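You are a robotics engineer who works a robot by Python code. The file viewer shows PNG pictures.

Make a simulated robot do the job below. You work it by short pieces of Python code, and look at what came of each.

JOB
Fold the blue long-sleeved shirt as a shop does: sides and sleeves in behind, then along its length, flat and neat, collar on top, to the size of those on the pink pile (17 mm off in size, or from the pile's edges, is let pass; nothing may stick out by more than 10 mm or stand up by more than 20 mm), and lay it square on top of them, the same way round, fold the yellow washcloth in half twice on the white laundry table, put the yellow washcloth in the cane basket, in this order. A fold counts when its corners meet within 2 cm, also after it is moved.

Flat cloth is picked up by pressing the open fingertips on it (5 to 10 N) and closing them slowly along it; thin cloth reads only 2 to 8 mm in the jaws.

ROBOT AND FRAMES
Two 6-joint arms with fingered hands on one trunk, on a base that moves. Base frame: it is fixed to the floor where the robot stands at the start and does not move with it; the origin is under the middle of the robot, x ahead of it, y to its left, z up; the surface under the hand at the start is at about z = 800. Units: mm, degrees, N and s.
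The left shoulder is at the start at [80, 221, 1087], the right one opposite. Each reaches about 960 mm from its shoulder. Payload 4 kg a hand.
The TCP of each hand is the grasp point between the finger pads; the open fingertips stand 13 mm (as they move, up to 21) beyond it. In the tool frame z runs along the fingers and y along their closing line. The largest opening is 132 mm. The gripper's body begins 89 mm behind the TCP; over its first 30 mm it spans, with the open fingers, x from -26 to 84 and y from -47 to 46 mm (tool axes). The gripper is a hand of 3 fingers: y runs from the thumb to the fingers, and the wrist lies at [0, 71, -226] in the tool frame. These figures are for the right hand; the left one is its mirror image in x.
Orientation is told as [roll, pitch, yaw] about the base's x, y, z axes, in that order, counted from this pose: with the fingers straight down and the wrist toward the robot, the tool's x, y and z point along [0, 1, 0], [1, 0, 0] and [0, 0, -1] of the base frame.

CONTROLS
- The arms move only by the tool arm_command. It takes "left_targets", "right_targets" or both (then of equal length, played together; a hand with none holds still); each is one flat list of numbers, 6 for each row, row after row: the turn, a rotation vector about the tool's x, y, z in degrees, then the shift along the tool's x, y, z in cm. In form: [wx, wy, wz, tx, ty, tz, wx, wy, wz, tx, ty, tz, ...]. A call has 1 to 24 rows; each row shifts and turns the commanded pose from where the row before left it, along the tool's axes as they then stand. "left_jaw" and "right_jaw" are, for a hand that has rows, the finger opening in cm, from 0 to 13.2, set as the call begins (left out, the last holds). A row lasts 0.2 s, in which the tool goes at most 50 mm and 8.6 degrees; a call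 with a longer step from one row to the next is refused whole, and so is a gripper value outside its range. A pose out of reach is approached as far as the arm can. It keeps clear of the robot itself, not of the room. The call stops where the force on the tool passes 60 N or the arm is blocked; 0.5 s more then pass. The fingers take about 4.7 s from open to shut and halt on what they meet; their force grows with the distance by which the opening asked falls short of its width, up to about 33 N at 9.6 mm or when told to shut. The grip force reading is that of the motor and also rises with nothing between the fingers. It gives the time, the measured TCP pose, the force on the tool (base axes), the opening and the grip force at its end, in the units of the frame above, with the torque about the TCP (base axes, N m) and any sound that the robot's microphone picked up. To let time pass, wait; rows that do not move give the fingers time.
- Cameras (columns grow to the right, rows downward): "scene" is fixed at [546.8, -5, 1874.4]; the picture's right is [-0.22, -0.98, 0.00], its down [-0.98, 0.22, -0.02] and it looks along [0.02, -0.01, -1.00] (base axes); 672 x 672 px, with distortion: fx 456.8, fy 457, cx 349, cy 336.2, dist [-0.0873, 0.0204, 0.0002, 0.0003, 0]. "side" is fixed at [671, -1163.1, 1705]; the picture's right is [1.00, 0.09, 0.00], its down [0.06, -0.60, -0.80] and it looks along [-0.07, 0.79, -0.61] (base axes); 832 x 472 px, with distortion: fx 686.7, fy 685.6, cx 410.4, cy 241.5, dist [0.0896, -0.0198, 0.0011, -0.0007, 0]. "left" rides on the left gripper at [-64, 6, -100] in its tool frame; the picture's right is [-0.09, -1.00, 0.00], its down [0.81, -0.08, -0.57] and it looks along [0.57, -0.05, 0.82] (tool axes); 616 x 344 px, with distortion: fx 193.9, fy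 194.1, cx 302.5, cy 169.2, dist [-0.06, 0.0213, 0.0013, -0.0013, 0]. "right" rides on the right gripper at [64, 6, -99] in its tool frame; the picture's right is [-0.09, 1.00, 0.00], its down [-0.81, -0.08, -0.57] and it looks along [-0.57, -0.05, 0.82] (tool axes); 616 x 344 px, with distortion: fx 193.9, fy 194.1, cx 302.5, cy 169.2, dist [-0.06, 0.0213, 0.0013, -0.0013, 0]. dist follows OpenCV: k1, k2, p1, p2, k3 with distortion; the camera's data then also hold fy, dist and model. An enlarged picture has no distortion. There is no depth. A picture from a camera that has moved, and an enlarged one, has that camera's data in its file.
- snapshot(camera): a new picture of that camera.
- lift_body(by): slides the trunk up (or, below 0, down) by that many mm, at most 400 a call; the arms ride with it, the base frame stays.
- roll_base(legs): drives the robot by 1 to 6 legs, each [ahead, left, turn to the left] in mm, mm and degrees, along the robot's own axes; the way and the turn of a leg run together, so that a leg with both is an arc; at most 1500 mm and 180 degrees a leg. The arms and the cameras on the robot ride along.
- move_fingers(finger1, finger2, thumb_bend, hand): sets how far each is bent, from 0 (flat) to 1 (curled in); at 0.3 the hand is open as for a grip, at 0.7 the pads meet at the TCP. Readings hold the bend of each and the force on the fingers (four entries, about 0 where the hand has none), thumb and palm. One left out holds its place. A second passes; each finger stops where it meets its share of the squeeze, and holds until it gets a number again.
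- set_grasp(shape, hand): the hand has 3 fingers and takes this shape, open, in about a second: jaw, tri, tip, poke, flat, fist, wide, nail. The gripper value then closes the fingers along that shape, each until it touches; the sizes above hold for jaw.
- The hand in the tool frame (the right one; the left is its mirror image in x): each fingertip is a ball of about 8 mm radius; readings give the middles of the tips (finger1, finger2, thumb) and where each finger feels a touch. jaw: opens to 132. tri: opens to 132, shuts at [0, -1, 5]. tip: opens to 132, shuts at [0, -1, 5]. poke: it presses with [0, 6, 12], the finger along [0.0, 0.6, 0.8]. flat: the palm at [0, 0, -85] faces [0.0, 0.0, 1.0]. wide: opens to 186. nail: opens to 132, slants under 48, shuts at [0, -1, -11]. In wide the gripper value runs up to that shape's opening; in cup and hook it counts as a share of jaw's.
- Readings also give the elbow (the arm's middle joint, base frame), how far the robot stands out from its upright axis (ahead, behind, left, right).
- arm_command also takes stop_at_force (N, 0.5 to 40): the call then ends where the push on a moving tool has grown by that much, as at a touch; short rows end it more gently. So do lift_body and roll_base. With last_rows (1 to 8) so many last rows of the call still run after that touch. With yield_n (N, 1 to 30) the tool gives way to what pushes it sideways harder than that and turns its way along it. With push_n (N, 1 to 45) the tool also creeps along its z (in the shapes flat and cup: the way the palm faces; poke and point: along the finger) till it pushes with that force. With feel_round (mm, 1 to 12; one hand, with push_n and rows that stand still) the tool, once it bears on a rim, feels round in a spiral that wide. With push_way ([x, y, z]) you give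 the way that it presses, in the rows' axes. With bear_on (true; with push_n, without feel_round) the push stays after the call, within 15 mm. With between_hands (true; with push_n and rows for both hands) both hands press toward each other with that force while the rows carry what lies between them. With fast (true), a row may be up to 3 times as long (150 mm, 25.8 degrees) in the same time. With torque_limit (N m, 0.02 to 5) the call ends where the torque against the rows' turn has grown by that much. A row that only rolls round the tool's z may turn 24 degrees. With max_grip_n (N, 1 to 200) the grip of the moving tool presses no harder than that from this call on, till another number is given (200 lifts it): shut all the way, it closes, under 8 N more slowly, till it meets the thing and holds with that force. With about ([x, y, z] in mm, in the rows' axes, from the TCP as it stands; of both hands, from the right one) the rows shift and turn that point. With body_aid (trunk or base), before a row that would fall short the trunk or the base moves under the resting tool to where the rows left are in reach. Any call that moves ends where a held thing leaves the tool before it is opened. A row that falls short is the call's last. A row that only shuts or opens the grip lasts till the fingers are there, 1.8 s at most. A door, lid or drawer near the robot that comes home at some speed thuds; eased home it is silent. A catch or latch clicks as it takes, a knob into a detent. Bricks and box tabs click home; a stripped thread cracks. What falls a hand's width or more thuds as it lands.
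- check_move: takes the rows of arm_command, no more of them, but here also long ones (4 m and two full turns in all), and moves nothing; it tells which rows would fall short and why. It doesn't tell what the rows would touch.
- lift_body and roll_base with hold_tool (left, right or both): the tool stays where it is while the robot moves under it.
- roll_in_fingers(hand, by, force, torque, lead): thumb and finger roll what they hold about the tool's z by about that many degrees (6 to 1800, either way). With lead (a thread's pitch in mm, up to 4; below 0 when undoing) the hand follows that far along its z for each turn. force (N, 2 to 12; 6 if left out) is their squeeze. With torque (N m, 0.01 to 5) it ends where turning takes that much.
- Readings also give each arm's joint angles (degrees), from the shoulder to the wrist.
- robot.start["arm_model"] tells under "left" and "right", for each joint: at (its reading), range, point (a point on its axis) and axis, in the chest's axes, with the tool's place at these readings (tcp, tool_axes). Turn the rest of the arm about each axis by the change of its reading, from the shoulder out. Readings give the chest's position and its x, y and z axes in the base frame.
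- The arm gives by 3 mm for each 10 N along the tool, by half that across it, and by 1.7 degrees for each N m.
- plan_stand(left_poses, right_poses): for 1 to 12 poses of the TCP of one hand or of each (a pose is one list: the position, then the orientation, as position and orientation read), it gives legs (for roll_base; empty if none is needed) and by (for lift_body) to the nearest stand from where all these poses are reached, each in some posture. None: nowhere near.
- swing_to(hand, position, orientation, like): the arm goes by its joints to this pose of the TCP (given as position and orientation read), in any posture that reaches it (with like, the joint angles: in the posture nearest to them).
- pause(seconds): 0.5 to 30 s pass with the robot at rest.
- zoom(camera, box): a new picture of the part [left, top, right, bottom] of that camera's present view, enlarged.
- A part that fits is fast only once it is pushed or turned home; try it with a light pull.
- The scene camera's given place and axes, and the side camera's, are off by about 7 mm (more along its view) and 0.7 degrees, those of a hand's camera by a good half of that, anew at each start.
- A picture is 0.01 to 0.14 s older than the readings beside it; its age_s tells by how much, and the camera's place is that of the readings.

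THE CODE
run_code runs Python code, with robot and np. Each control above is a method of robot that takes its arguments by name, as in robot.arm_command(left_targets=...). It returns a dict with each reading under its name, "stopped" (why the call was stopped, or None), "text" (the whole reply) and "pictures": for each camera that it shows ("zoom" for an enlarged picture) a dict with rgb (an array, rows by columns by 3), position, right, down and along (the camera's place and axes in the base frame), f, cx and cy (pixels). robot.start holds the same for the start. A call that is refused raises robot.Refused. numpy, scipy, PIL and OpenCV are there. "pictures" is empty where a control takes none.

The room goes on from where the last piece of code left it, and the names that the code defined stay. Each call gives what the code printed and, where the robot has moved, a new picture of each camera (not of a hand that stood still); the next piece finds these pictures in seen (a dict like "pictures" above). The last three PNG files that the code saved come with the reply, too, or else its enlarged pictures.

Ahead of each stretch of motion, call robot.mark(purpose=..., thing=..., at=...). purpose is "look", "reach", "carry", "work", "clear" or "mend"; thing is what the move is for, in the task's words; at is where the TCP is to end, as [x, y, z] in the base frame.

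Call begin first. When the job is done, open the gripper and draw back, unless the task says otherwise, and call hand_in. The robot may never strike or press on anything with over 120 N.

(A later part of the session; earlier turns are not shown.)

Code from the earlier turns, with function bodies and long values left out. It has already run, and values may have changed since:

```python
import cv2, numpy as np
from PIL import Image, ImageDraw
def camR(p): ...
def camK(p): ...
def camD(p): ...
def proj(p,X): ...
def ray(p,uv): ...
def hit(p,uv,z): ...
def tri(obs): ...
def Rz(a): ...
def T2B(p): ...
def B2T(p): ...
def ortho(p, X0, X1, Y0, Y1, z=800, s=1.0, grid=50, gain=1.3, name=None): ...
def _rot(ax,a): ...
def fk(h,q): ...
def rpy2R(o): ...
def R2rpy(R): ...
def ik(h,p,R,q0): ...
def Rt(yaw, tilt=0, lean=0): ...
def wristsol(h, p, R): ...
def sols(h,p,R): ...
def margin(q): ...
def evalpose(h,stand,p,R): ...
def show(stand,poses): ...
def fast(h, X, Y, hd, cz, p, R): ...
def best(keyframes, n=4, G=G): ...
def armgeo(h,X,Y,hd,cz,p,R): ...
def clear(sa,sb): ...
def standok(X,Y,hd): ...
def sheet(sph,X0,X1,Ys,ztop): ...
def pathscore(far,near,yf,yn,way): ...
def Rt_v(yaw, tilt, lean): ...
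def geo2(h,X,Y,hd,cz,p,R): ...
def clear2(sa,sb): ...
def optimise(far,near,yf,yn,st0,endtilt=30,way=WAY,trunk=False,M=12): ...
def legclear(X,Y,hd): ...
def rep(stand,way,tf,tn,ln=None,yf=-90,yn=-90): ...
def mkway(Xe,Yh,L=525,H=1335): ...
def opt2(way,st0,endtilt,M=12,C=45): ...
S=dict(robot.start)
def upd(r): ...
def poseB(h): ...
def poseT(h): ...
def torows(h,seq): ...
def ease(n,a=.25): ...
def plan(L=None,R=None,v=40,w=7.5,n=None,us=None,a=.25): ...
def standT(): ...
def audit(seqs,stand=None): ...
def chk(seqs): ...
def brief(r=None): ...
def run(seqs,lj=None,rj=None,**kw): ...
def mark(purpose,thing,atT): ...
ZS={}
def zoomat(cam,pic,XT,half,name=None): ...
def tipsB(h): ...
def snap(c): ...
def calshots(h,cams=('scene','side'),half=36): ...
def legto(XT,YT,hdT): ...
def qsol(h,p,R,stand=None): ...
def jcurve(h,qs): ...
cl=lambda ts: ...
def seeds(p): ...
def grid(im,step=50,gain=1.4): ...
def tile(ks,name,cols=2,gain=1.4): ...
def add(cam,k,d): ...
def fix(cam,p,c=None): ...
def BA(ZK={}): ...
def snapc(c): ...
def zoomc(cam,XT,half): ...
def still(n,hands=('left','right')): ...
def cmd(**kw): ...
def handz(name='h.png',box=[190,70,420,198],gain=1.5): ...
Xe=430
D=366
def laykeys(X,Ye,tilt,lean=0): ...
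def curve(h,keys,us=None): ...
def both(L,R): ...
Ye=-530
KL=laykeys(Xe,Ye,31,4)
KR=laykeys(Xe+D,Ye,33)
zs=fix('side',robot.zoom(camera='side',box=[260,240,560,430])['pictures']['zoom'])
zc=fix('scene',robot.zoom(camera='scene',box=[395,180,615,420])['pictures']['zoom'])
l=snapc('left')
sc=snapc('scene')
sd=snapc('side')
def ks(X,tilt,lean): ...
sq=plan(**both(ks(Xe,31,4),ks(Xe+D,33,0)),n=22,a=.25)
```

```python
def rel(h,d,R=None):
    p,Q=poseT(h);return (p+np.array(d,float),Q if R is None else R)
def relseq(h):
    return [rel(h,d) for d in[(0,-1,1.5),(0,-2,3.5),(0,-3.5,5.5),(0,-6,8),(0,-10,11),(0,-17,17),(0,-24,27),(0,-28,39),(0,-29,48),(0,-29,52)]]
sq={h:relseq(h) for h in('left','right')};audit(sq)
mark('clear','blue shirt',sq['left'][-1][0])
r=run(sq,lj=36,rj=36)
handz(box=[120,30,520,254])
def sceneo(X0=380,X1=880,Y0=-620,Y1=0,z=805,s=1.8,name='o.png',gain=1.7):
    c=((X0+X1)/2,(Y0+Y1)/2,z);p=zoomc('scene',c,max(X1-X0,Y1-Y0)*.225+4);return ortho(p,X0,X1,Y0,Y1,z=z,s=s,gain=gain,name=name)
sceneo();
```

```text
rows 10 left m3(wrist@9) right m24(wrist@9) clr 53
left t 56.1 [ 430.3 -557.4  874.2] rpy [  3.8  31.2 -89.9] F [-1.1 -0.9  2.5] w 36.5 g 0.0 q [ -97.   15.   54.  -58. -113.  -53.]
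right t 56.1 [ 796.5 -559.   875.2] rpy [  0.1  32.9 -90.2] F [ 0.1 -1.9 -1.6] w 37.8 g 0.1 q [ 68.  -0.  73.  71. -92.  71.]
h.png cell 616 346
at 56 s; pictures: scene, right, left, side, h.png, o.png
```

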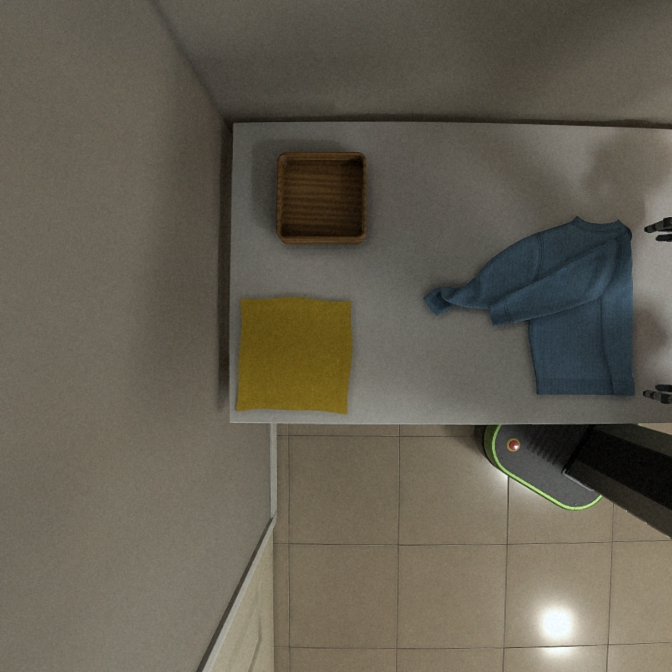

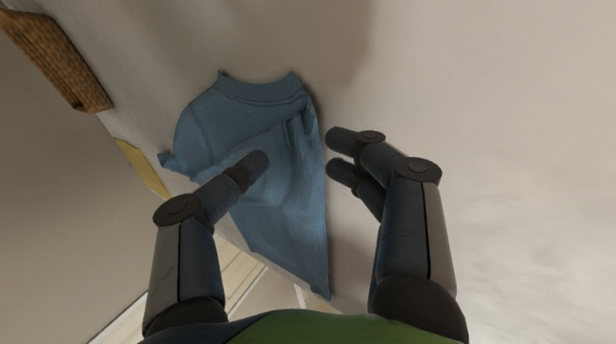

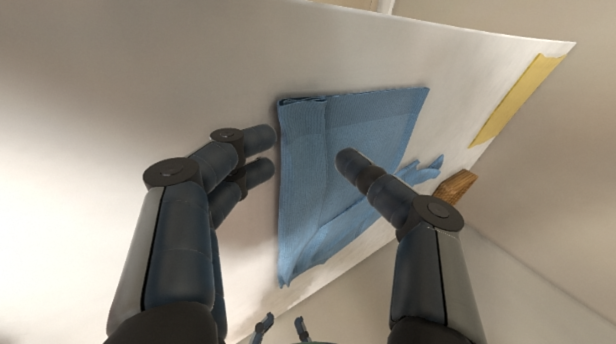

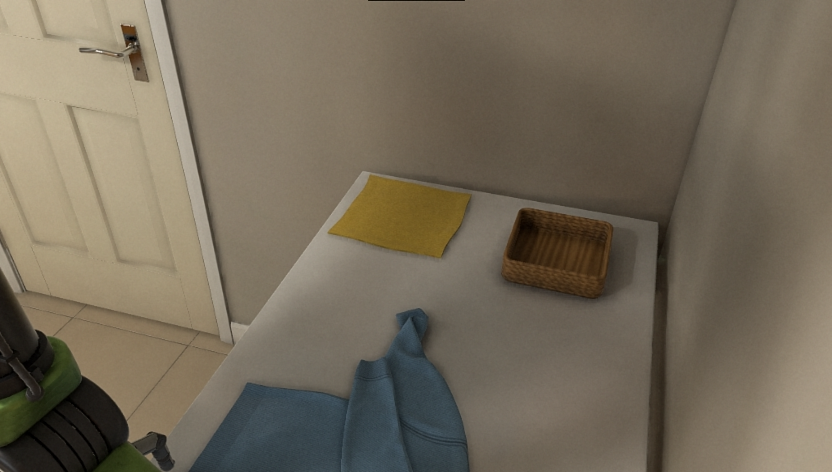

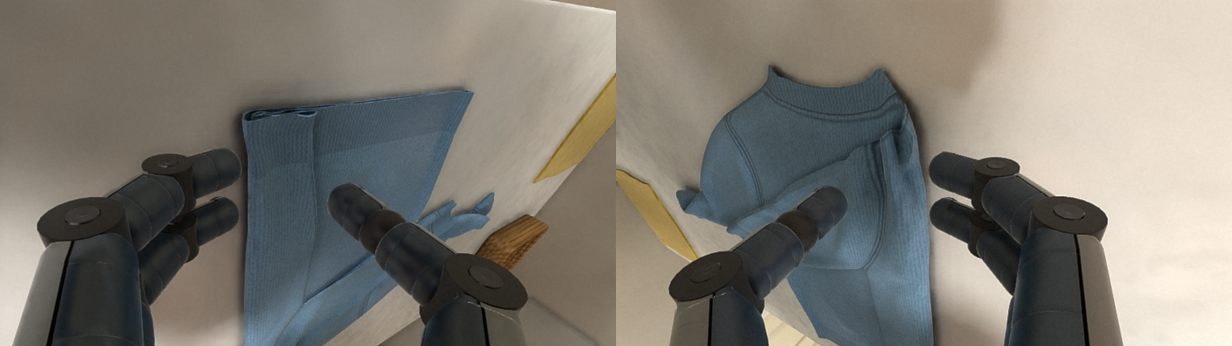

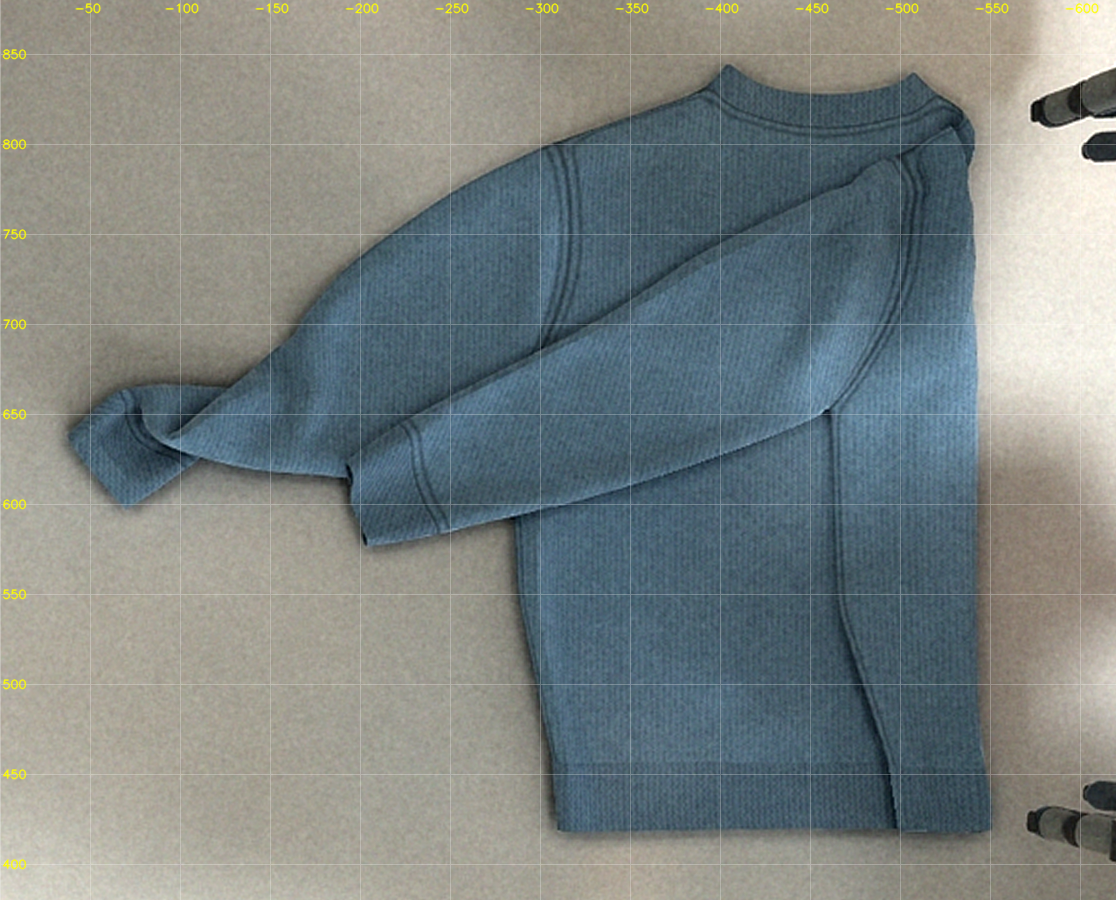

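```python
za=zoomc('scene',(625,-140,810),56);zb=zoomc('side',(625,-140,810),80)
tile([za,zb],'a.png',2,1.9)
zl=zoomc('left',(625,-120,810),52);zr_=zoomc('right',(625,-100,810),52);tile([zl,zr_],'b.png',2,1.5)
```

```text
a.png cell 832 672
b.png cell 616 346
at 56 s; pictures: a.png, b.png
```

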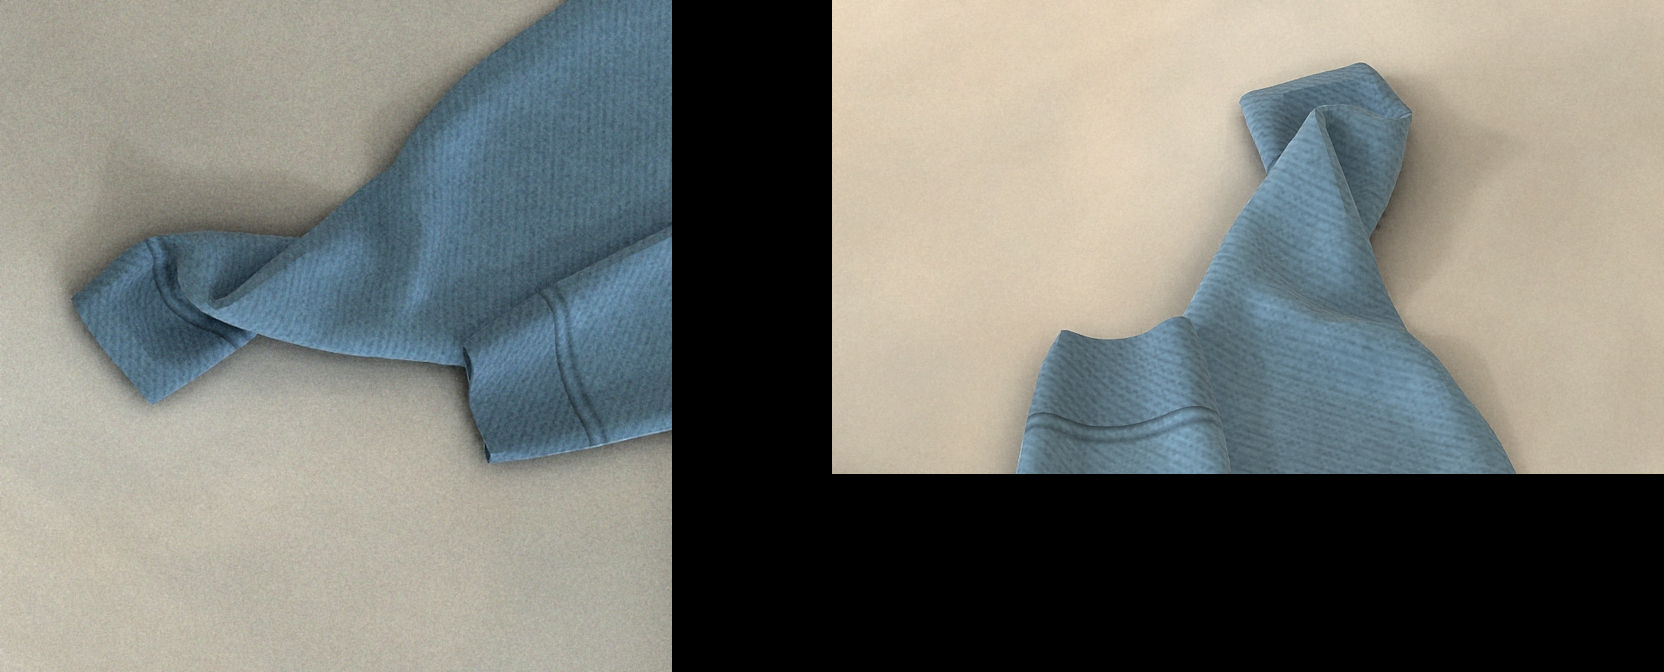

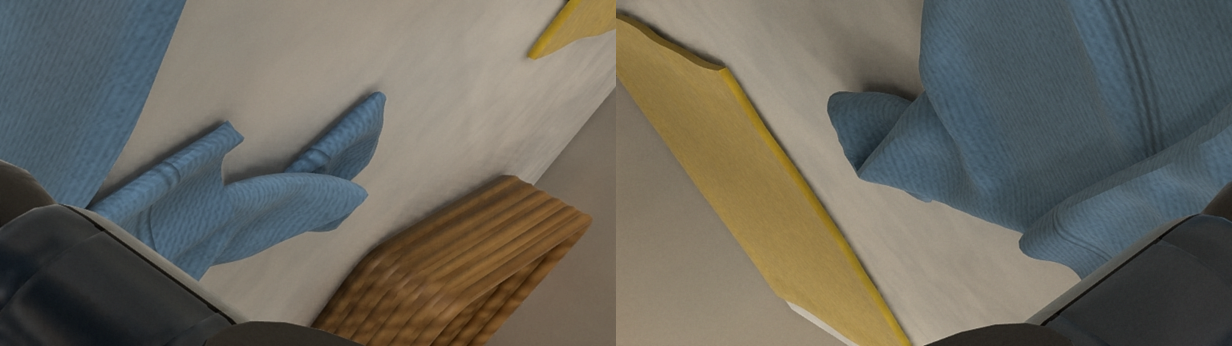

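```python
def stack(cam,XT,half,n=6):
    zs=[zoomc(cam,XT,half) for i in range(n)];p=dict(zs[0]);p['rgb']=np.mean([z['rgb'].astype(float) for z in zs],0).astype(np.float32);return p
za=stack('scene',(635,-100,810),40,4);zb=stack('side',(635,-100,810),60,4)
def enh(im):
    g=im.astype(np.float32).mean(2);hp=cv2.GaussianBlur(g,(0,0),1.2)/(cv2.GaussianBlur(g,(0,0),9)+1e-3)
    return np.clip(128+(hp-1)*900,0,255).astype(np.uint8)
A=ortho(za,580,720,-200,-20,z=810,s=4.5,grid=0,gain=2.2);B=ortho(zb,580,720,-200,-20,z=810,s=4.5,grid=0,gain=2.2)
Image.fromarray(np.vstack([np.hstack([A,B]),np.repeat(np.hstack([enh(A),enh(B)])[...,None],3,2)])).save('a.png')
```

```text
at 56 s; pictures: a.png
```

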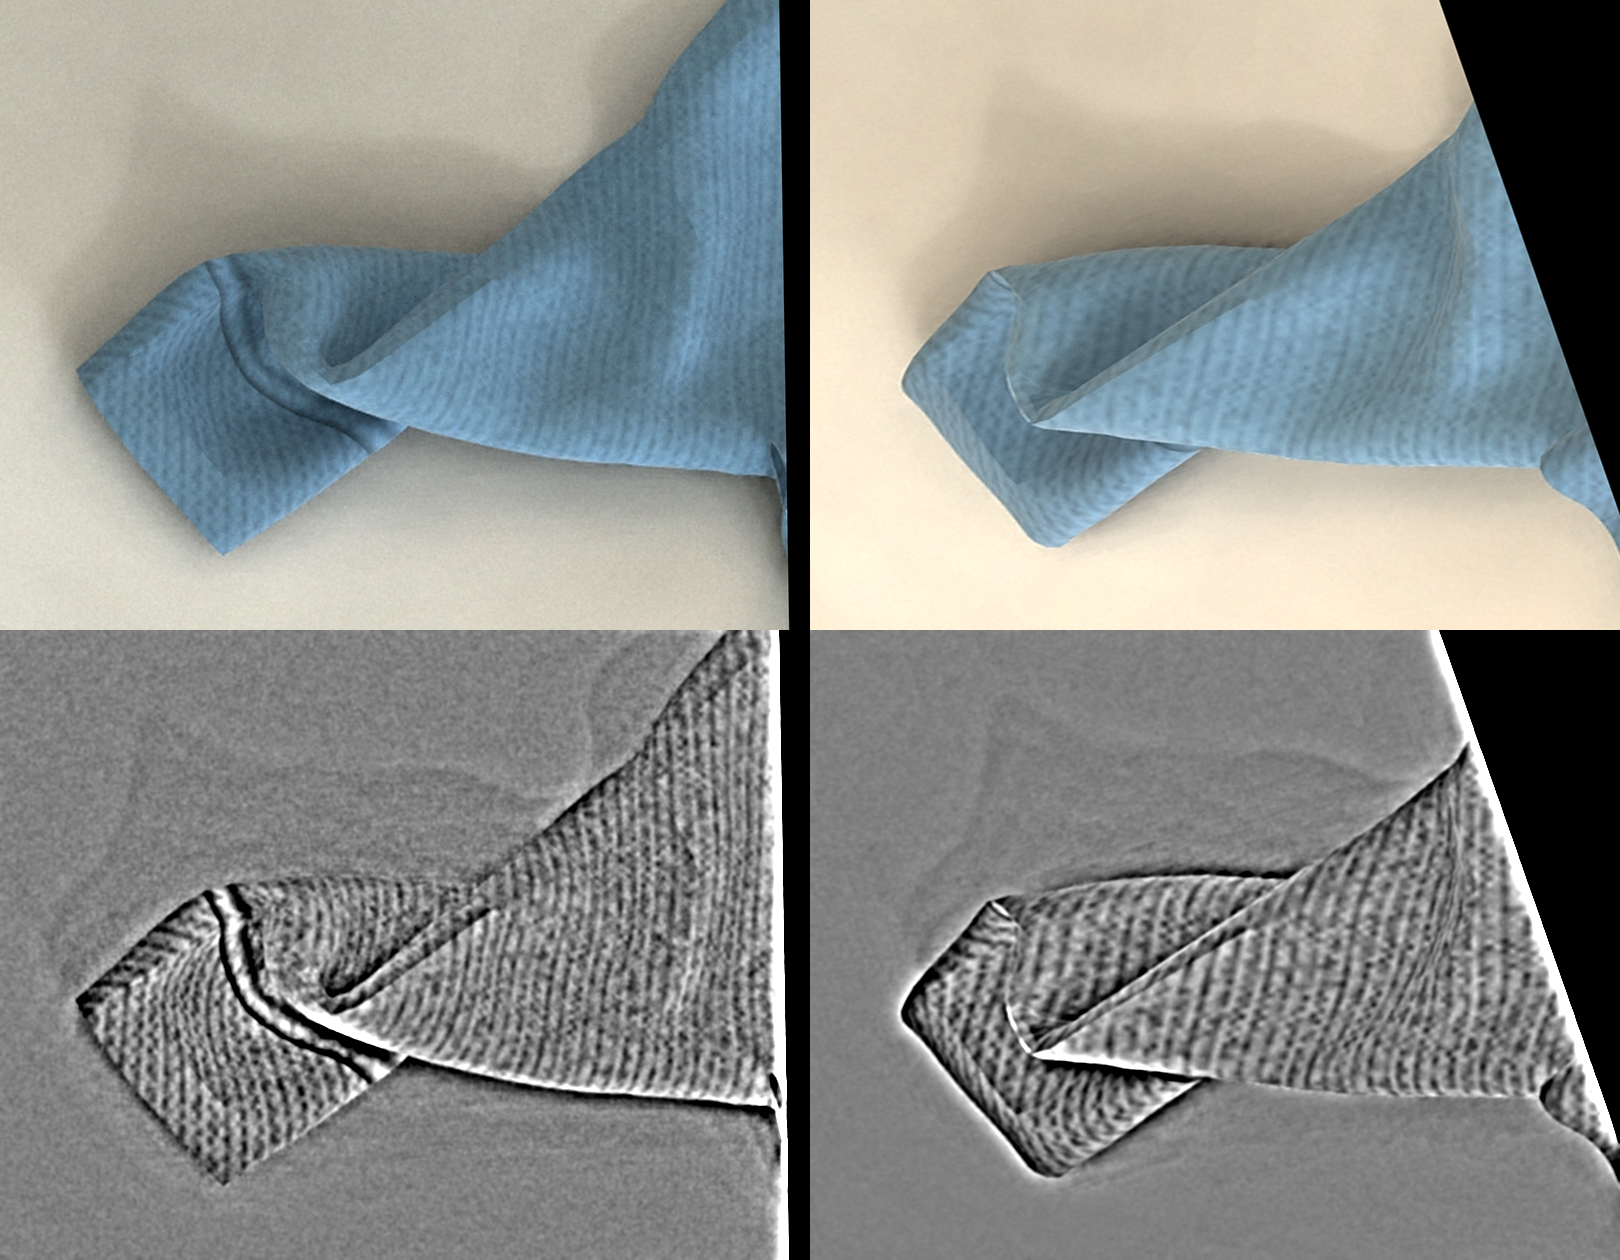

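```python
def mk(keys,n=6):
    # dense list from key poses (p,yaw,tilt)
    K=np.array([list(k[0])+[k[1],k[2]] for k in keys],float);t=np.linspace(0,len(K)-1,(len(K)-1)*n+1)
    A=np.stack([np.interp(t,np.arange(len(K)),K[:,i]) for i in range(5)],1);return list(zip(A[:,:3],Rt_v(A[:,3],A[:,4],0*A[:,4])))
SL1=[((604,-226,818),-78,0),((585,-262,875),-92,-4),((545,-345,910),-118,-12),((505,-440,875),-144,-22),((489,-478,836),-154,-28)]
SL2=[((637,-74,818),-51.5,0),((590,-110,900),-68,-2),((535,-200,975),-95,-8),((510,-310,950),-122,-15),((496,-390,880),-140,-23),((490,-425,838),-148,-28)]
SFL=[((440,-335,817),-90,0),((440,-360,865),-90,-15),((440,-395,835),-90,-30)]
SFR=[((770,-325,820),-90,0),((770,-360,868),-90,-15),((770,-398,840),-90,-30)]
def qs(h,seq,stand,k=6):
    for p,R in seq[::k]:
        r=evalpose(h,stand,p,R);print('   ',None if r is None else [q.round().astype(int).tolist() for m,q,_ in r if q[4]<0][0],end='')
    print()
X,Y,hd,_=standT()
for cz in(1300,1340,1380):
    st=(X,Y,hd,cz);print(cz)
    wait=(np.array([800,-520,920.]),Rt(-90,0))
    for s in(SL1,SL2):
        a=mk(s);audit({'left':a,'right':[wait]*len(a)},st);qs('left',a,st)
    audit({'left':mk(SFL),'right':mk(SFR)},st)
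```

```text
1300
rows 25 left m8(elbz@18) right m1(wrist@0) clr 91
    [-42, 33, 70, -40, -96, -102]    [-46, 27, 89, -43, -98, -118]    [-56, 13, 113, -42, -92, -136]    [-70, -5, 125, -42, -72, -139]    [-76, -14, 123, -48, -58, -131]
rows 31 left m-13(reach@0) right m1(wrist@0) clr 127
    None    [-32, 43, 65, -43, -99, -106]    [-39, 28, 104, -43, -102, -137]    [-51, 11, 123, -39, -91, -147]    [-63, -7, 126, -40, -70, -141]    [-68, -14, 123, -46, -57, -133]
rows 13 left m6(wrist@12) right m8(elbz@12) clr 23
1340
rows 25 left m21(elbz@17) right m7(wrist@0) clr 86
    [-42, 32, 64, -40, -91, -98]    [-46, 25, 84, -42, -94, -114]    [-56, 11, 109, -42, -87, -132]    [-70, -8, 120, -44, -67, -133]    [-76, -15, 117, -51, -54, -125]
rows 31 left m-20(reach@0) right m7(wrist@0) clr 122
    None    [-32, 42, 60, -42, -95, -102]    [-39, 25, 102, -43, -98, -133]    [-51, 7, 120, -39, -86, -142]    [-63, -9, 121, -42, -65, -136]    [-68, -15, 117, -50, -52, -127]
rows 13 left m8(wrist@12) right m21(elbz@12) clr 26
1380
rows 25 left m26(wrist@6) right m12(wrist@0) clr 85
    [-42, 33, 56, -40, -85, -94]    [-46, 24, 79, -42, -89, -110]    [-56, 9, 105, -43, -82, -128]    [-70, -9, 114, -46, -62, -128]    [-76, -15, 111, -55, -50, -118]
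rows 31 left m-29(reach@0) right m12(wrist@0) clr 120
    None    [-32, 42, 54, -42, -90, -98]    [-39, 22, 99, -42, -94, -129]    [-51, 4, 116, -39, -80, -138]    [-63, -10, 116, -45, -60, -130]    [-68, -15, 111, -54, -48, -120]
rows 13 left m10(wrist@12) right m34(elbz@12) clr 23
at 56 s; pictures: none, as the robot has not moved
```

```python
g=np.meshgrid(np.arange(25,301,25),np.arange(-700,-249,25),np.arange(-10,71,5),np.arange(1260,1581,40),indexing='ij')
a=np.radians(g[2]);ok=(g[0]-66*np.cos(a)+110*np.abs(np.sin(a)))<290
GG=[x[ok].astype(float) for x in g];print(len(GG[0]))
def sc1(h,keys): return np.minimum.reduce([armgeo(h,*GG,p,R)[0] for p,R in mk(keys,1)])
def sc2(kl,kr):
    o=[]
    for (p,R),(q,Q) in zip(mk(kl,1),mk(kr,1)):
        A=armgeo('left',*GG,p,R);B=armgeo('right',*GG,q,Q);o.append(np.minimum.reduce([A[0],B[0],clear(A[1],B[1])/2.5]))
    return np.minimum.reduce(o)
flip=lambda ks:[(p,y+180,-t) for p,y,t in ks]
M={}
M['s1L']=np.maximum(sc1('left',SL1),sc1('left',flip(SL1)));M['s2L']=np.maximum(sc1('left',SL2),sc1('left',flip(SL2)))
M['s1La']=sc1('left',SL1);M['s2La']=sc1('left',SL2)
M['s1R']=sc1('right',SL1);M['s2R']=sc1('right',SL2)
M['sfB']=sc2(SFL,SFR);M['sfA']=sc2(flip(SFL),SFR)
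def LF(dy,tl): return [((795,-452+dy,822),180,0),((730,-452+dy,930),180,-5),((630,-452+dy,955),180,-12),((530,-452+dy,915),180,-tl*.7),((462,-452+dy,845),180,-tl)]
M['lf']=sc2(LF(68,25),LF(-68,25))
def top(expr,n=3):
    T=np.minimum.reduce([M[k] for k in expr]);print(expr)
    for i in np.argsort(-T)[:n]: print('   m%.0f'%T[i],[int(a[i]) for a in GG],{k:int(M[k][i]) for k in M})
top(['s1La','s2La','sfB']);top(['s1La','s2La','sfA']);top(['s1La','s2La','sfB','lf']);top(['s1La','s2La','sfA','lf']);top(['lf']);top(['s1La','s2R','sfB'])
```

```text
30951
['s1La', 's2La', 'sfB']
   m8 [275, -700, 35, 1460] {'s1L': 15, 's2L': 10, 's1La': 15, 's2La': 10, 's1R': 25, 's2R': -99, 'sfB': 7, 'sfA': 0, 'lf': 2}
   m7 [250, -700, 30, 1460] {'s1L': 18, 's2L': 9, 's1La': 18, 's2La': 9, 's1R': -99, 's2R': -99, 'sfB': 7, 'sfA': 0, 'lf': 5}
   m7 [250, -700, 45, 1340] {'s1L': 14, 's2L': 14, 's1La': 14, 's2La': 14, 's1R': 15, 's2R': -99, 'sfB': 6, 'sfA': -13, 'lf': -7}
['s1La', 's2La', 'sfA']
   m21 [225, -525, 20, 1540] {'s1L': 20, 's2L': 20, 's1La': 20, 's2La': 20, 's1R': 19, 's2R': -99, 'sfB': -7, 'sfA': 21, 'lf': 7}
   m20 [225, -575, 25, 1500] {'s1L': 24, 's2L': 21, 's1La': 24, 's2La': 21, 's1R': 26, 's2R': -99, 'sfB': -7, 'sfA': 20, 'lf': 2}
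   m20 [225, -575, 20, 1500] {'s1L': 24, 's2L': 21, 's1La': 24, 's2La': 21, 's1R': 27, 's2R': -99, 'sfB': -9, 'sfA': 20, 'lf': -3}
['s1La', 's2La', 'sfB', 'lf']
   m6 [225, -700, 30, 1420] {'s1L': 25, 's2L': 15, 's1La': 25, 's2La': 15, 's1R': 20, 's2R': -99, 'sfB': 6, 'sfA': -3, 'lf': 8}
   m5 [200, -700, 30, 1380] {'s1L': 21, 's2L': 16, 's1La': 21, 's2La': 16, 's1R': 27, 's2R': -99, 'sfB': 5, 'sfA': -7, 'lf': 9}
   m5 [250, -700, 30, 1460] {'s1L': 18, 's2L': 9, 's1La': 18, 's2La': 9, 's1R': -99, 's2R': -99, 'sfB': 7, 'sfA': 0, 'lf': 5}
['s1La', 's2La', 'sfA', 'lf']
   m13 [225, -475, 10, 1540] {'s1L': 16, 's2L': 13, 's1La': 15, 's2La': 13, 's1R': 9, 's2R': -99, 'sfB': -12, 'sfA': 13, 'lf': 12}
   m13 [175, -575, 25, 1460] {'s1L': 21, 's2L': 17, 's1La': 21, 's2La': 17, 's1R': 30, 's2R': -99, 'sfB': -6, 'sfA': 16, 'lf': 12}
   m13 [175, -500, 15, 1500] {'s1L': 17, 's2L': 12, 's1La': 17, 's2La': 12, 's1R': 14, 's2R': -99, 'sfB': -11, 'sfA': 13, 'lf': 12}
['lf']
   m13 [100, -475, 5, 1380] {'s1L': 3, 's2L': 0, 's1La': 3, 's2La': 0, 's1R': 23, 's2R': -99, 'sfB': -99, 'sfA': -99, 'lf': 12}
   m13 [100, -375, -10, 1420] {'s1L': 3, 's2L': -7, 's1La': -1, 's2La': -7, 's1R': 17, 's2R': -99, 'sfB': -99, 'sfA': -99, 'lf': 12}
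   m13 [25, -400, -5, 1340] {'s1L': -2, 's2L': -8, 's1La': -2, 's2La': -8, 's1R': 14, 's2R': -99, 'sfB': -99, 'sfA': -99, 'lf': 12}
['s1La', 's2R', 'sfB']
   m14 [200, -700, 65, 1340] {'s1L': 14, 's2L': -99, 's1La': 14, 's2La': -99, 's1R': 12, 's2R': 14, 'sfB': 14, 'sfA': -8, 'lf': -99}
   m12 [225, -675, 60, 1380] {'s1L': 27, 's2L': -99, 's1La': 27, 's2La': -99, 's1R': 15, 's2R': 12, 'sfB': 13, 'sfA': -3, 'lf': -99}
   m12 [175, -675, 60, 1340] {'s1L': 14, 's2L': -99, 's1La': 14, 's2La': -99, 's1R': 11, 's2R': 12, 'sfB': 11, 'sfA': -6, 'lf': -99}
at 56 s; pictures: none, as the robot has not moved
```

```python
g=np.meshgrid(np.arange(150,281,15),np.arange(-620,-439,20),np.arange(5,36,3),np.array([1460,1500,1542]),indexing='ij')
a=np.radians(g[2]);ok=(g[0]-66*np.cos(a)+110*np.abs(np.sin(a)))<290
GG=[x[ok].astype(float) for x in g]
M={'s1':sc1('left',SL1),'s2':sc1('left',SL2),'sf':sc2(flip(SFL),SFR),'lf':sc2(LF(68,25),LF(-68,25))}
T=np.minimum.reduce(list(M.values()))
for cz in(1460,1500,1542):
    for i in np.argsort(-np.where(GG[3]==cz,T,-99))[:3]: print('m%.0f'%T[i],[int(a[i]) for a in GG],{k:int(M[k][i]) for k in M})
st1=(225,-520,14,1542)
for nm,s in(('s1',SL1),('s2',SL2),('sf',flip(SFL)),('lf',LF(68,25))): print(nm,end='');qs('left',mk(s),st1)
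for nm,s in(('sf',SFR),('lf',LF(-68,25))): print(nm,end='');qs('right',mk(s),st1)
s0=np.array(standT())
hl=(np.array([545,-310,895.]),Rt(-78));hr=(np.array([790,-520,890.]),Rt(-90,-5))
for t in(0,.25,.5,.75,1): audit({'left':[hl],'right':[hr]},tuple(s0+(np.array(st1)-s0)*t))
```

```text
m13 [180, -580, 26, 1460] {'s1': 21, 's2': 17, 'sf': 15, 'lf': 12}
m13 [180, -580, 23, 1460] {'s1': 21, 's2': 17, 'sf': 15, 'lf': 12}
m13 [180, -560, 26, 1460] {'s1': 19, 's2': 15, 'sf': 17, 'lf': 12}
m13 [180, -500, 14, 1500] {'s1': 17, 's2': 12, 'sf': 13, 'lf': 12}
m13 [180, -540, 20, 1500] {'s1': 21, 's2': 17, 'sf': 15, 'lf': 12}
m13 [210, -520, 23, 1500] {'s1': 19, 's2': 15, 'sf': 28, 'lf': 12}
m13 [225, -480, 11, 1542] {'s1': 16, 's2': 14, 'sf': 12, 'lf': 12}
m13 [225, -500, 20, 1542] {'s1': 18, 's2': 17, 'sf': 27, 'lf': 12}
m13 [225, -480, 14, 1542] {'s1': 17, 's2': 14, 'sf': 21, 'lf': 12}
s1    [-15, 2, 73, -39, -87, -70]    [-24, -5, 90, -44, -92, -80]    [-47, -13, 101, -52, -93, -85]    [-75, -13, 91, -61, -90, -76]    [-85, -9, 77, -67, -88, -67]
s2    [6, 18, 51, -38, -86, -63]    [2, 1, 88, -42, -93, -84]    [-17, -16, 115, -48, -95, -98]    [-48, -22, 113, -55, -92, -90]    [-71, -19, 95, -62, -90, -75]    [-80, -14, 82, -67, -89, -66]
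sf    [-7, -24, 96, 40, -80, 73]    [-32, -26, 108, 25, -75, 103]    [-54, -18, 96, 8, -72, 127]
lf    [-26, 24, 44, -16, -29, -157]    [-28, 3, 89, -13, -49, -161]    [-34, -15, 110, -22, -46, -152]    [-47, -30, 111, -48, -39, -120]    [-74, -34, 97, -78, -54, -74]
sf    None    [-15, 19, 55, 59, -57, 92]    [-5, 19, 41, 81, -64, 66]
lf    [-14, 10, 64, -28, -40, -136]    [-20, -5, 99, -28, -57, -138]    [-37, -20, 114, -43, -63, -120]    [-64, -27, 109, -58, -76, -90]    [-91, -22, 90, -62, -93, -64]
rows 1 left m30(wrist@0) right m37(wrist@0) clr 185
rows 1 left m23(wrist@0) right m38(wrist@0) clr 190
rows 1 left m17(wrist@0) right m39(wrist@0) clr 192
rows 1 left m12(wrist@0) right m39(wrist@0) clr 189
rows 1 left m8(wrist@0) right m39(wrist@0) clr 183
at 56 s; pictures: none, as the robot has not moved
```

```python
sq=plan(L=[((470,-450,890),Rt(-86,-16)),((552,-295,888),Rt(-78))],R=[((790,-520,895),Rt(-90,-5))],v=35);audit(sq)
mark('reach','blue shirt sleeve',(552,-295,888))
r=run(sq,lj=28)
leg=legto(222,-500,20);print(leg)
r=upd(robot.roll_base(legs=[leg],hold_tool='both'));brief(r);print(standT())
```

```text
rows 12 left m3(wrist@0) right m24(wrist@0) clr 10
left t 59.1 [ 552.9 -294.9  888. ] rpy [  0.3  -0.1 -78.2] F [-0.1 -0.2  2.1] w 28.5 g 0.1 q [-48.  22.  58. -40. -82. -84.]
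right t 59.1 [ 790.  -519.3  894.8] rpy [ -0.2   5.3 -90.1] F [-0.4 -0.4  0.2] w 37.8 g 0.1 q [ 46.  -4.  92.  45. -79.  98.]
[100.42917857340154, 112.63353574634083, -39.7]
left t 65.2 [ 549.5 -292.5  888.5] rpy [  0.1  -0.1 -77.8] F [0.8 1.2 1.4] w 28.5 g 0.1 q [ -36.   -3.   91.  -36. -106.  -67.]
right t 65.2 [ 788.1 -515.6  895.3] rpy [ -0.    5.1 -89.6] F [ 0.1 -0.5  0.5] w 37.8 g 0.0 q [ 10.   7.  80.  45. -80.  94.]
(np.float64(223.00518459592683), np.float64(-500.60305396924673), np.float64(20.282377637135443), np.float64(1541.9))
at 65 s; pictures: scene, right, left, side
```

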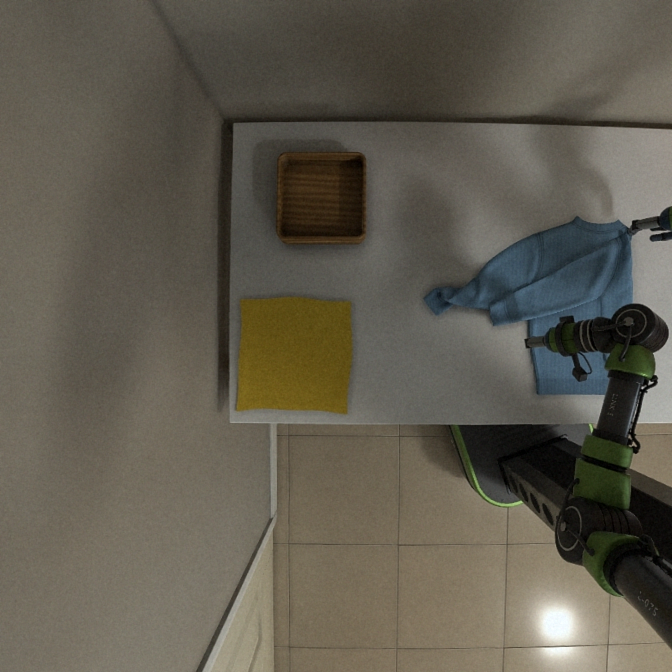

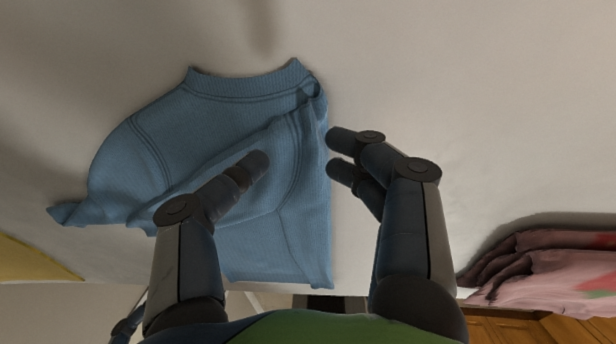

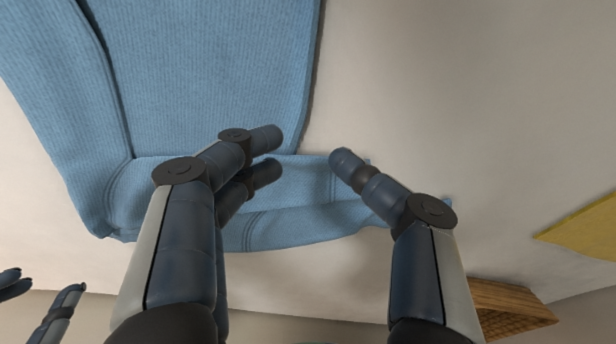

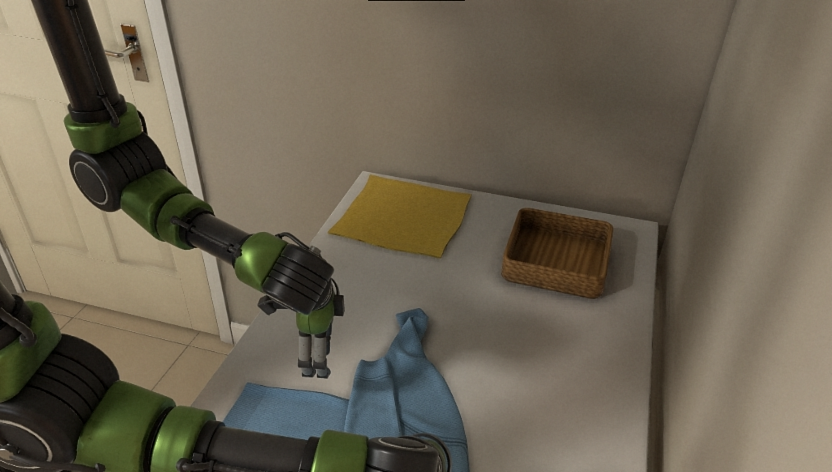

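```python
ZS['pile2']=robot.zoom(camera='right',box=[440,210,616,330])['pictures']['zoom']
za=zoomc('scene',(615,-230,810),56);zb=zoomc('side',(615,-230,810),80);zl=zoomc('left',(620,-240,810),80)
A=[ortho(z,560,700,-320,-160,z=810,s=3.3,grid=20,gain=g_) for z,g_ in((za,2.2),(zb,2.2),(zl,1.3))]
Image.fromarray(np.hstack(A)).save('a.png');tile([zl,ZS['pile2']],'b.png',2,1.3)
```

```text
b.png cell 616 346
at 65 s; pictures: a.png, b.png
```

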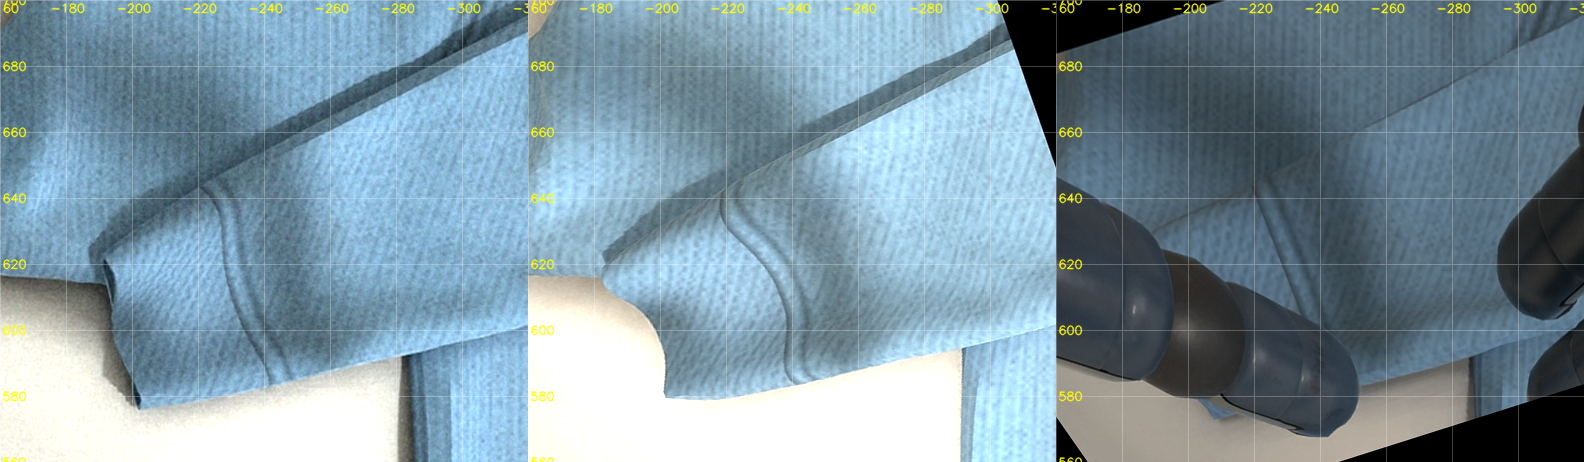

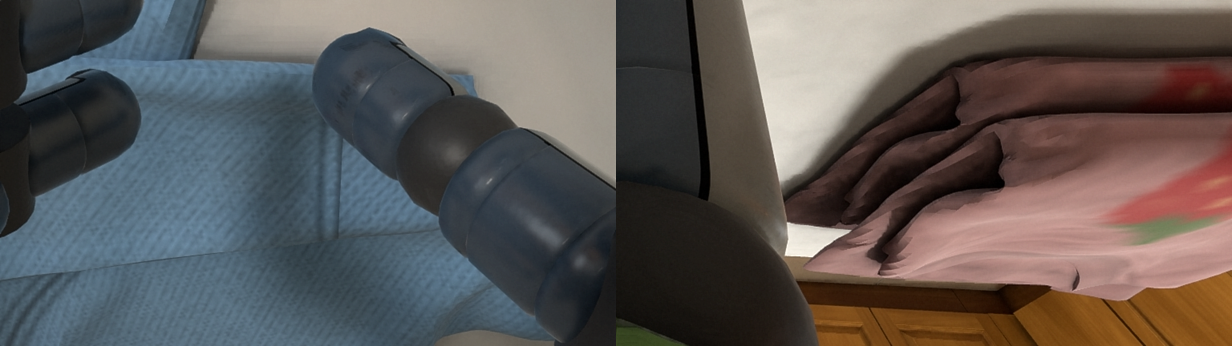

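```python
def press(hands,f,n=5,need=4.0,zero=None):
    for i in range(3):
        r=upd(robot.arm_command(**still(n if i==0 else 4,hands),push_n=f))
        if all(S[h+'_wrist_force'][2]>f-2 for h in hands): break
    brief(r)
def shut(hands,f,n=7):
    r=cmd(**still(n,hands),push_n=f,**{h+'_jaw':0 for h in hands})
    for h in hands: print(h,S[h+'_fingertips'])
def go(seqs,minm=2,minc=8,**kw):
    st=standT();n=len(next(iter(seqs.values())));G_={}
    for h in('left','right'):
        s=seqs.get(h) or [poseT(h)]*n;G_[h]=geo2(h,*st,np.array([a for a,b in s],float),np.array([b for a,b in s]))
    audit(seqs)
    if min(G_[h][0].min() for h in seqs)<minm or clear2(G_['left'][1],G_['right'][1]).min()<minc: raise RuntimeError('path too tight')
    return run(seqs,**kw)
mark('reach','blue shirt sleeve',(599,-225,817))
go(plan(L=[((594,-232,855),Rt(-82)),((599,-225,820),Rt(-82))],v=25))
press(['left'],8.5);mark('work','blue shirt sleeve',(489,-478,836));shut(['left'],8.5)
go(plan(L=[((592,-240,860),Rt(-86,-2))],v=15))
tile([robot.zoom(camera='left',box=[140,50,480,240])['pictures']['zoom'],zoomc('side',(615,-230,810),90)],'a.png',2,1.5)
```

```text
rows 7 left m11(wrist@0) clr 191
left t 67.9 [ 598.9 -226.2  820.1] rpy [  0.    0.  -82.1] F [0.6 1.2 1.9] w 28.5 g 0.0 q [-25.   5.  70. -39. -86. -71.]
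right t 67.9 [ 788.2 -515.7  895.2] rpy [ -0.    5.1 -89.6] F [ 0.1 -0.4  0.1] w 37.8 g 0.0 q [ 10.   7.  80.  45. -80.  94.]
left t 69.5 [ 599.4 -226.1  816.2] rpy [  0.1   0.1 -82.1] F [-0.2  0.7  8.3] w 27.2 g 0.0 q [-25.   5.  69. -39. -86. -70.]
right t 69.5 [ 787.9 -515.9  895.3] rpy [  0.1   5.1 -89.6] F [ 0.2 -0.6  0.4] w 37.8 g 0.0 q [ 10.   7.  80.  45. -80.  94.]
left t 72.6 [ 600.4 -226.4  815.9] rpy [  0.2   0.1 -82.1] F [0.6 0.5 8.1] w 0.0 g 33.2 q [-25.   5.  69. -39. -85. -70.]
right t 72.6 [ 788.1 -515.8  895.3] rpy [ -0.    5.1 -89.6] F [ 0.5 -0.6  0.2] w 37.8 g 0.1 q [ 10.   7.  80.  45. -80.  94.]
left [[-12.2, 4.6, 4.8], [11.4, 4.1, 5.5], [0.4, -7.5, 4.1]]
rows 5 left m23(wrist@4) clr 191
left t 74.1 [ 591.  -239.6  857.2] rpy [  0.    1.8 -85.9] F [1.  0.7 1.1] w 0.0 g 32.6 q [-28.   1.  80. -41. -92. -76.]
right t 74.1 [ 788.2 -515.7  895.3] rpy [ -0.    5.1 -89.6] F [ 0.2 -0.5  0.5] w 37.8 g 0.0 q [ 10.   7.  80.  45. -80.  94.]
a.png cell 832 474
at 74 s; pictures: scene, left, side, a.png
```

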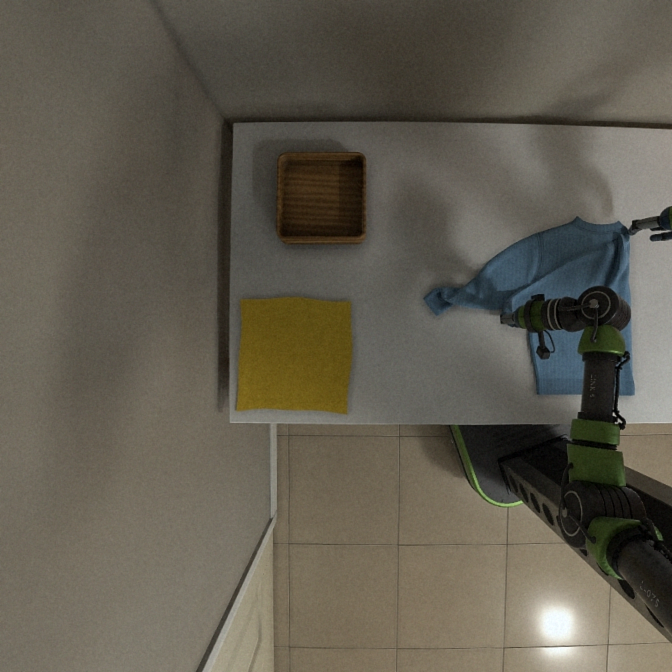

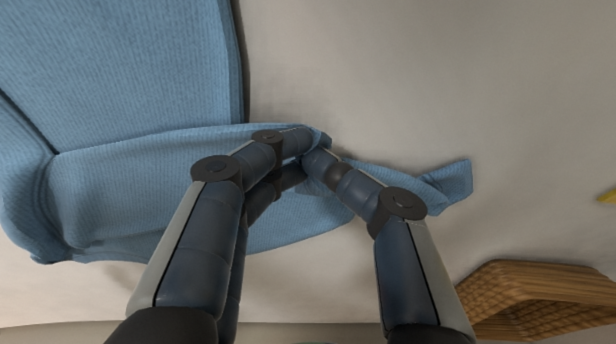

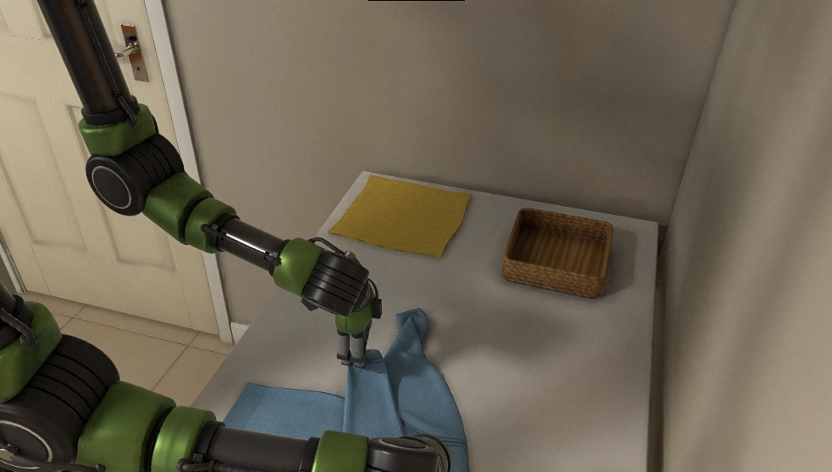

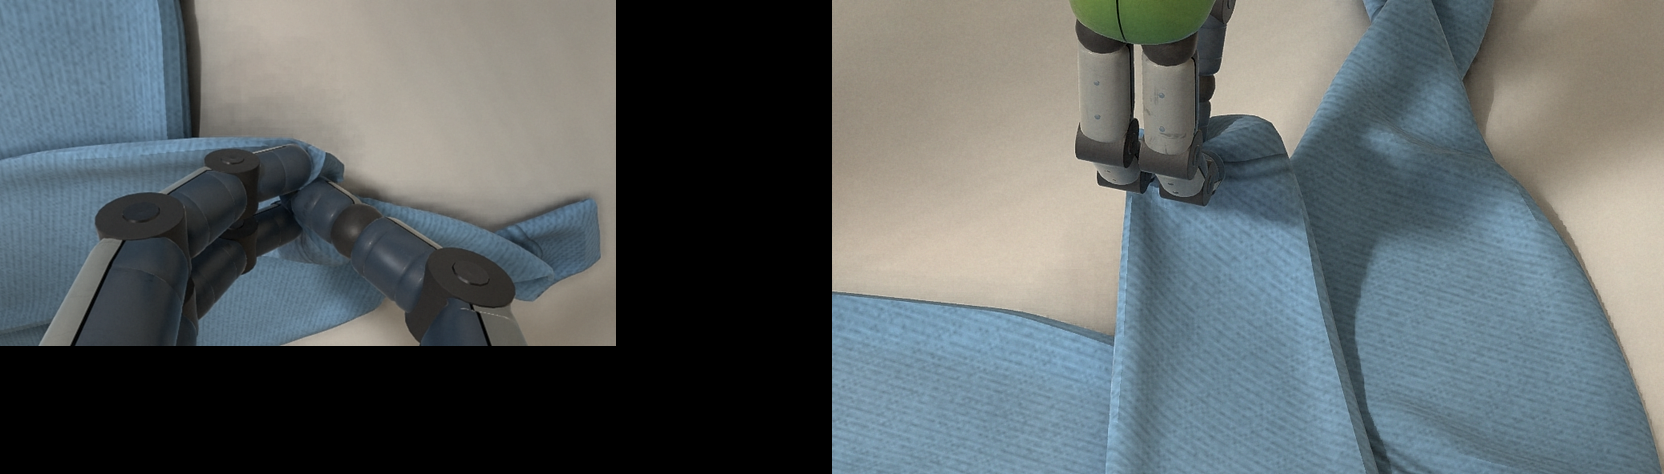

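```python
def K(keys): return [(p,Rt(y,t)) for p,y,t in keys]
go(plan(L=K([((572,-285,897),-100,-6),((540,-355,912),-120,-13),((508,-430,885),-141,-21),((494,-466,855),-151,-26)]),v=22))
tile([robot.zoom(camera='left',box=[90,40,520,280])['pictures']['zoom'],robot.zoom(camera='right',box=[90,40,520,280])['pictures']['zoom']],'a.png',2,1.4)
sceneo(380,880,-620,-150,s=1.8);
```

```text
rows 18 left m21(wrist@4) clr 82
left t 78.2 [ 493.5 -466.8  855.1] rpy [   0.    26.1 -151. ] F [-1.   0.5  2.9] w 0.0 g 32.7 q [-85.  -7.  79. -66. -86. -72.]
right t 78.2 [ 788.2 -515.8  895.2] rpy [ -0.    5.1 -89.6] F [ 0.3 -0.5  0.1] w 37.8 g 0.1 q [ 10.   7.  79.  45. -80.  94.]
a.png cell 616 346
at 78 s; pictures: scene, left, side, a.png, o.png
```

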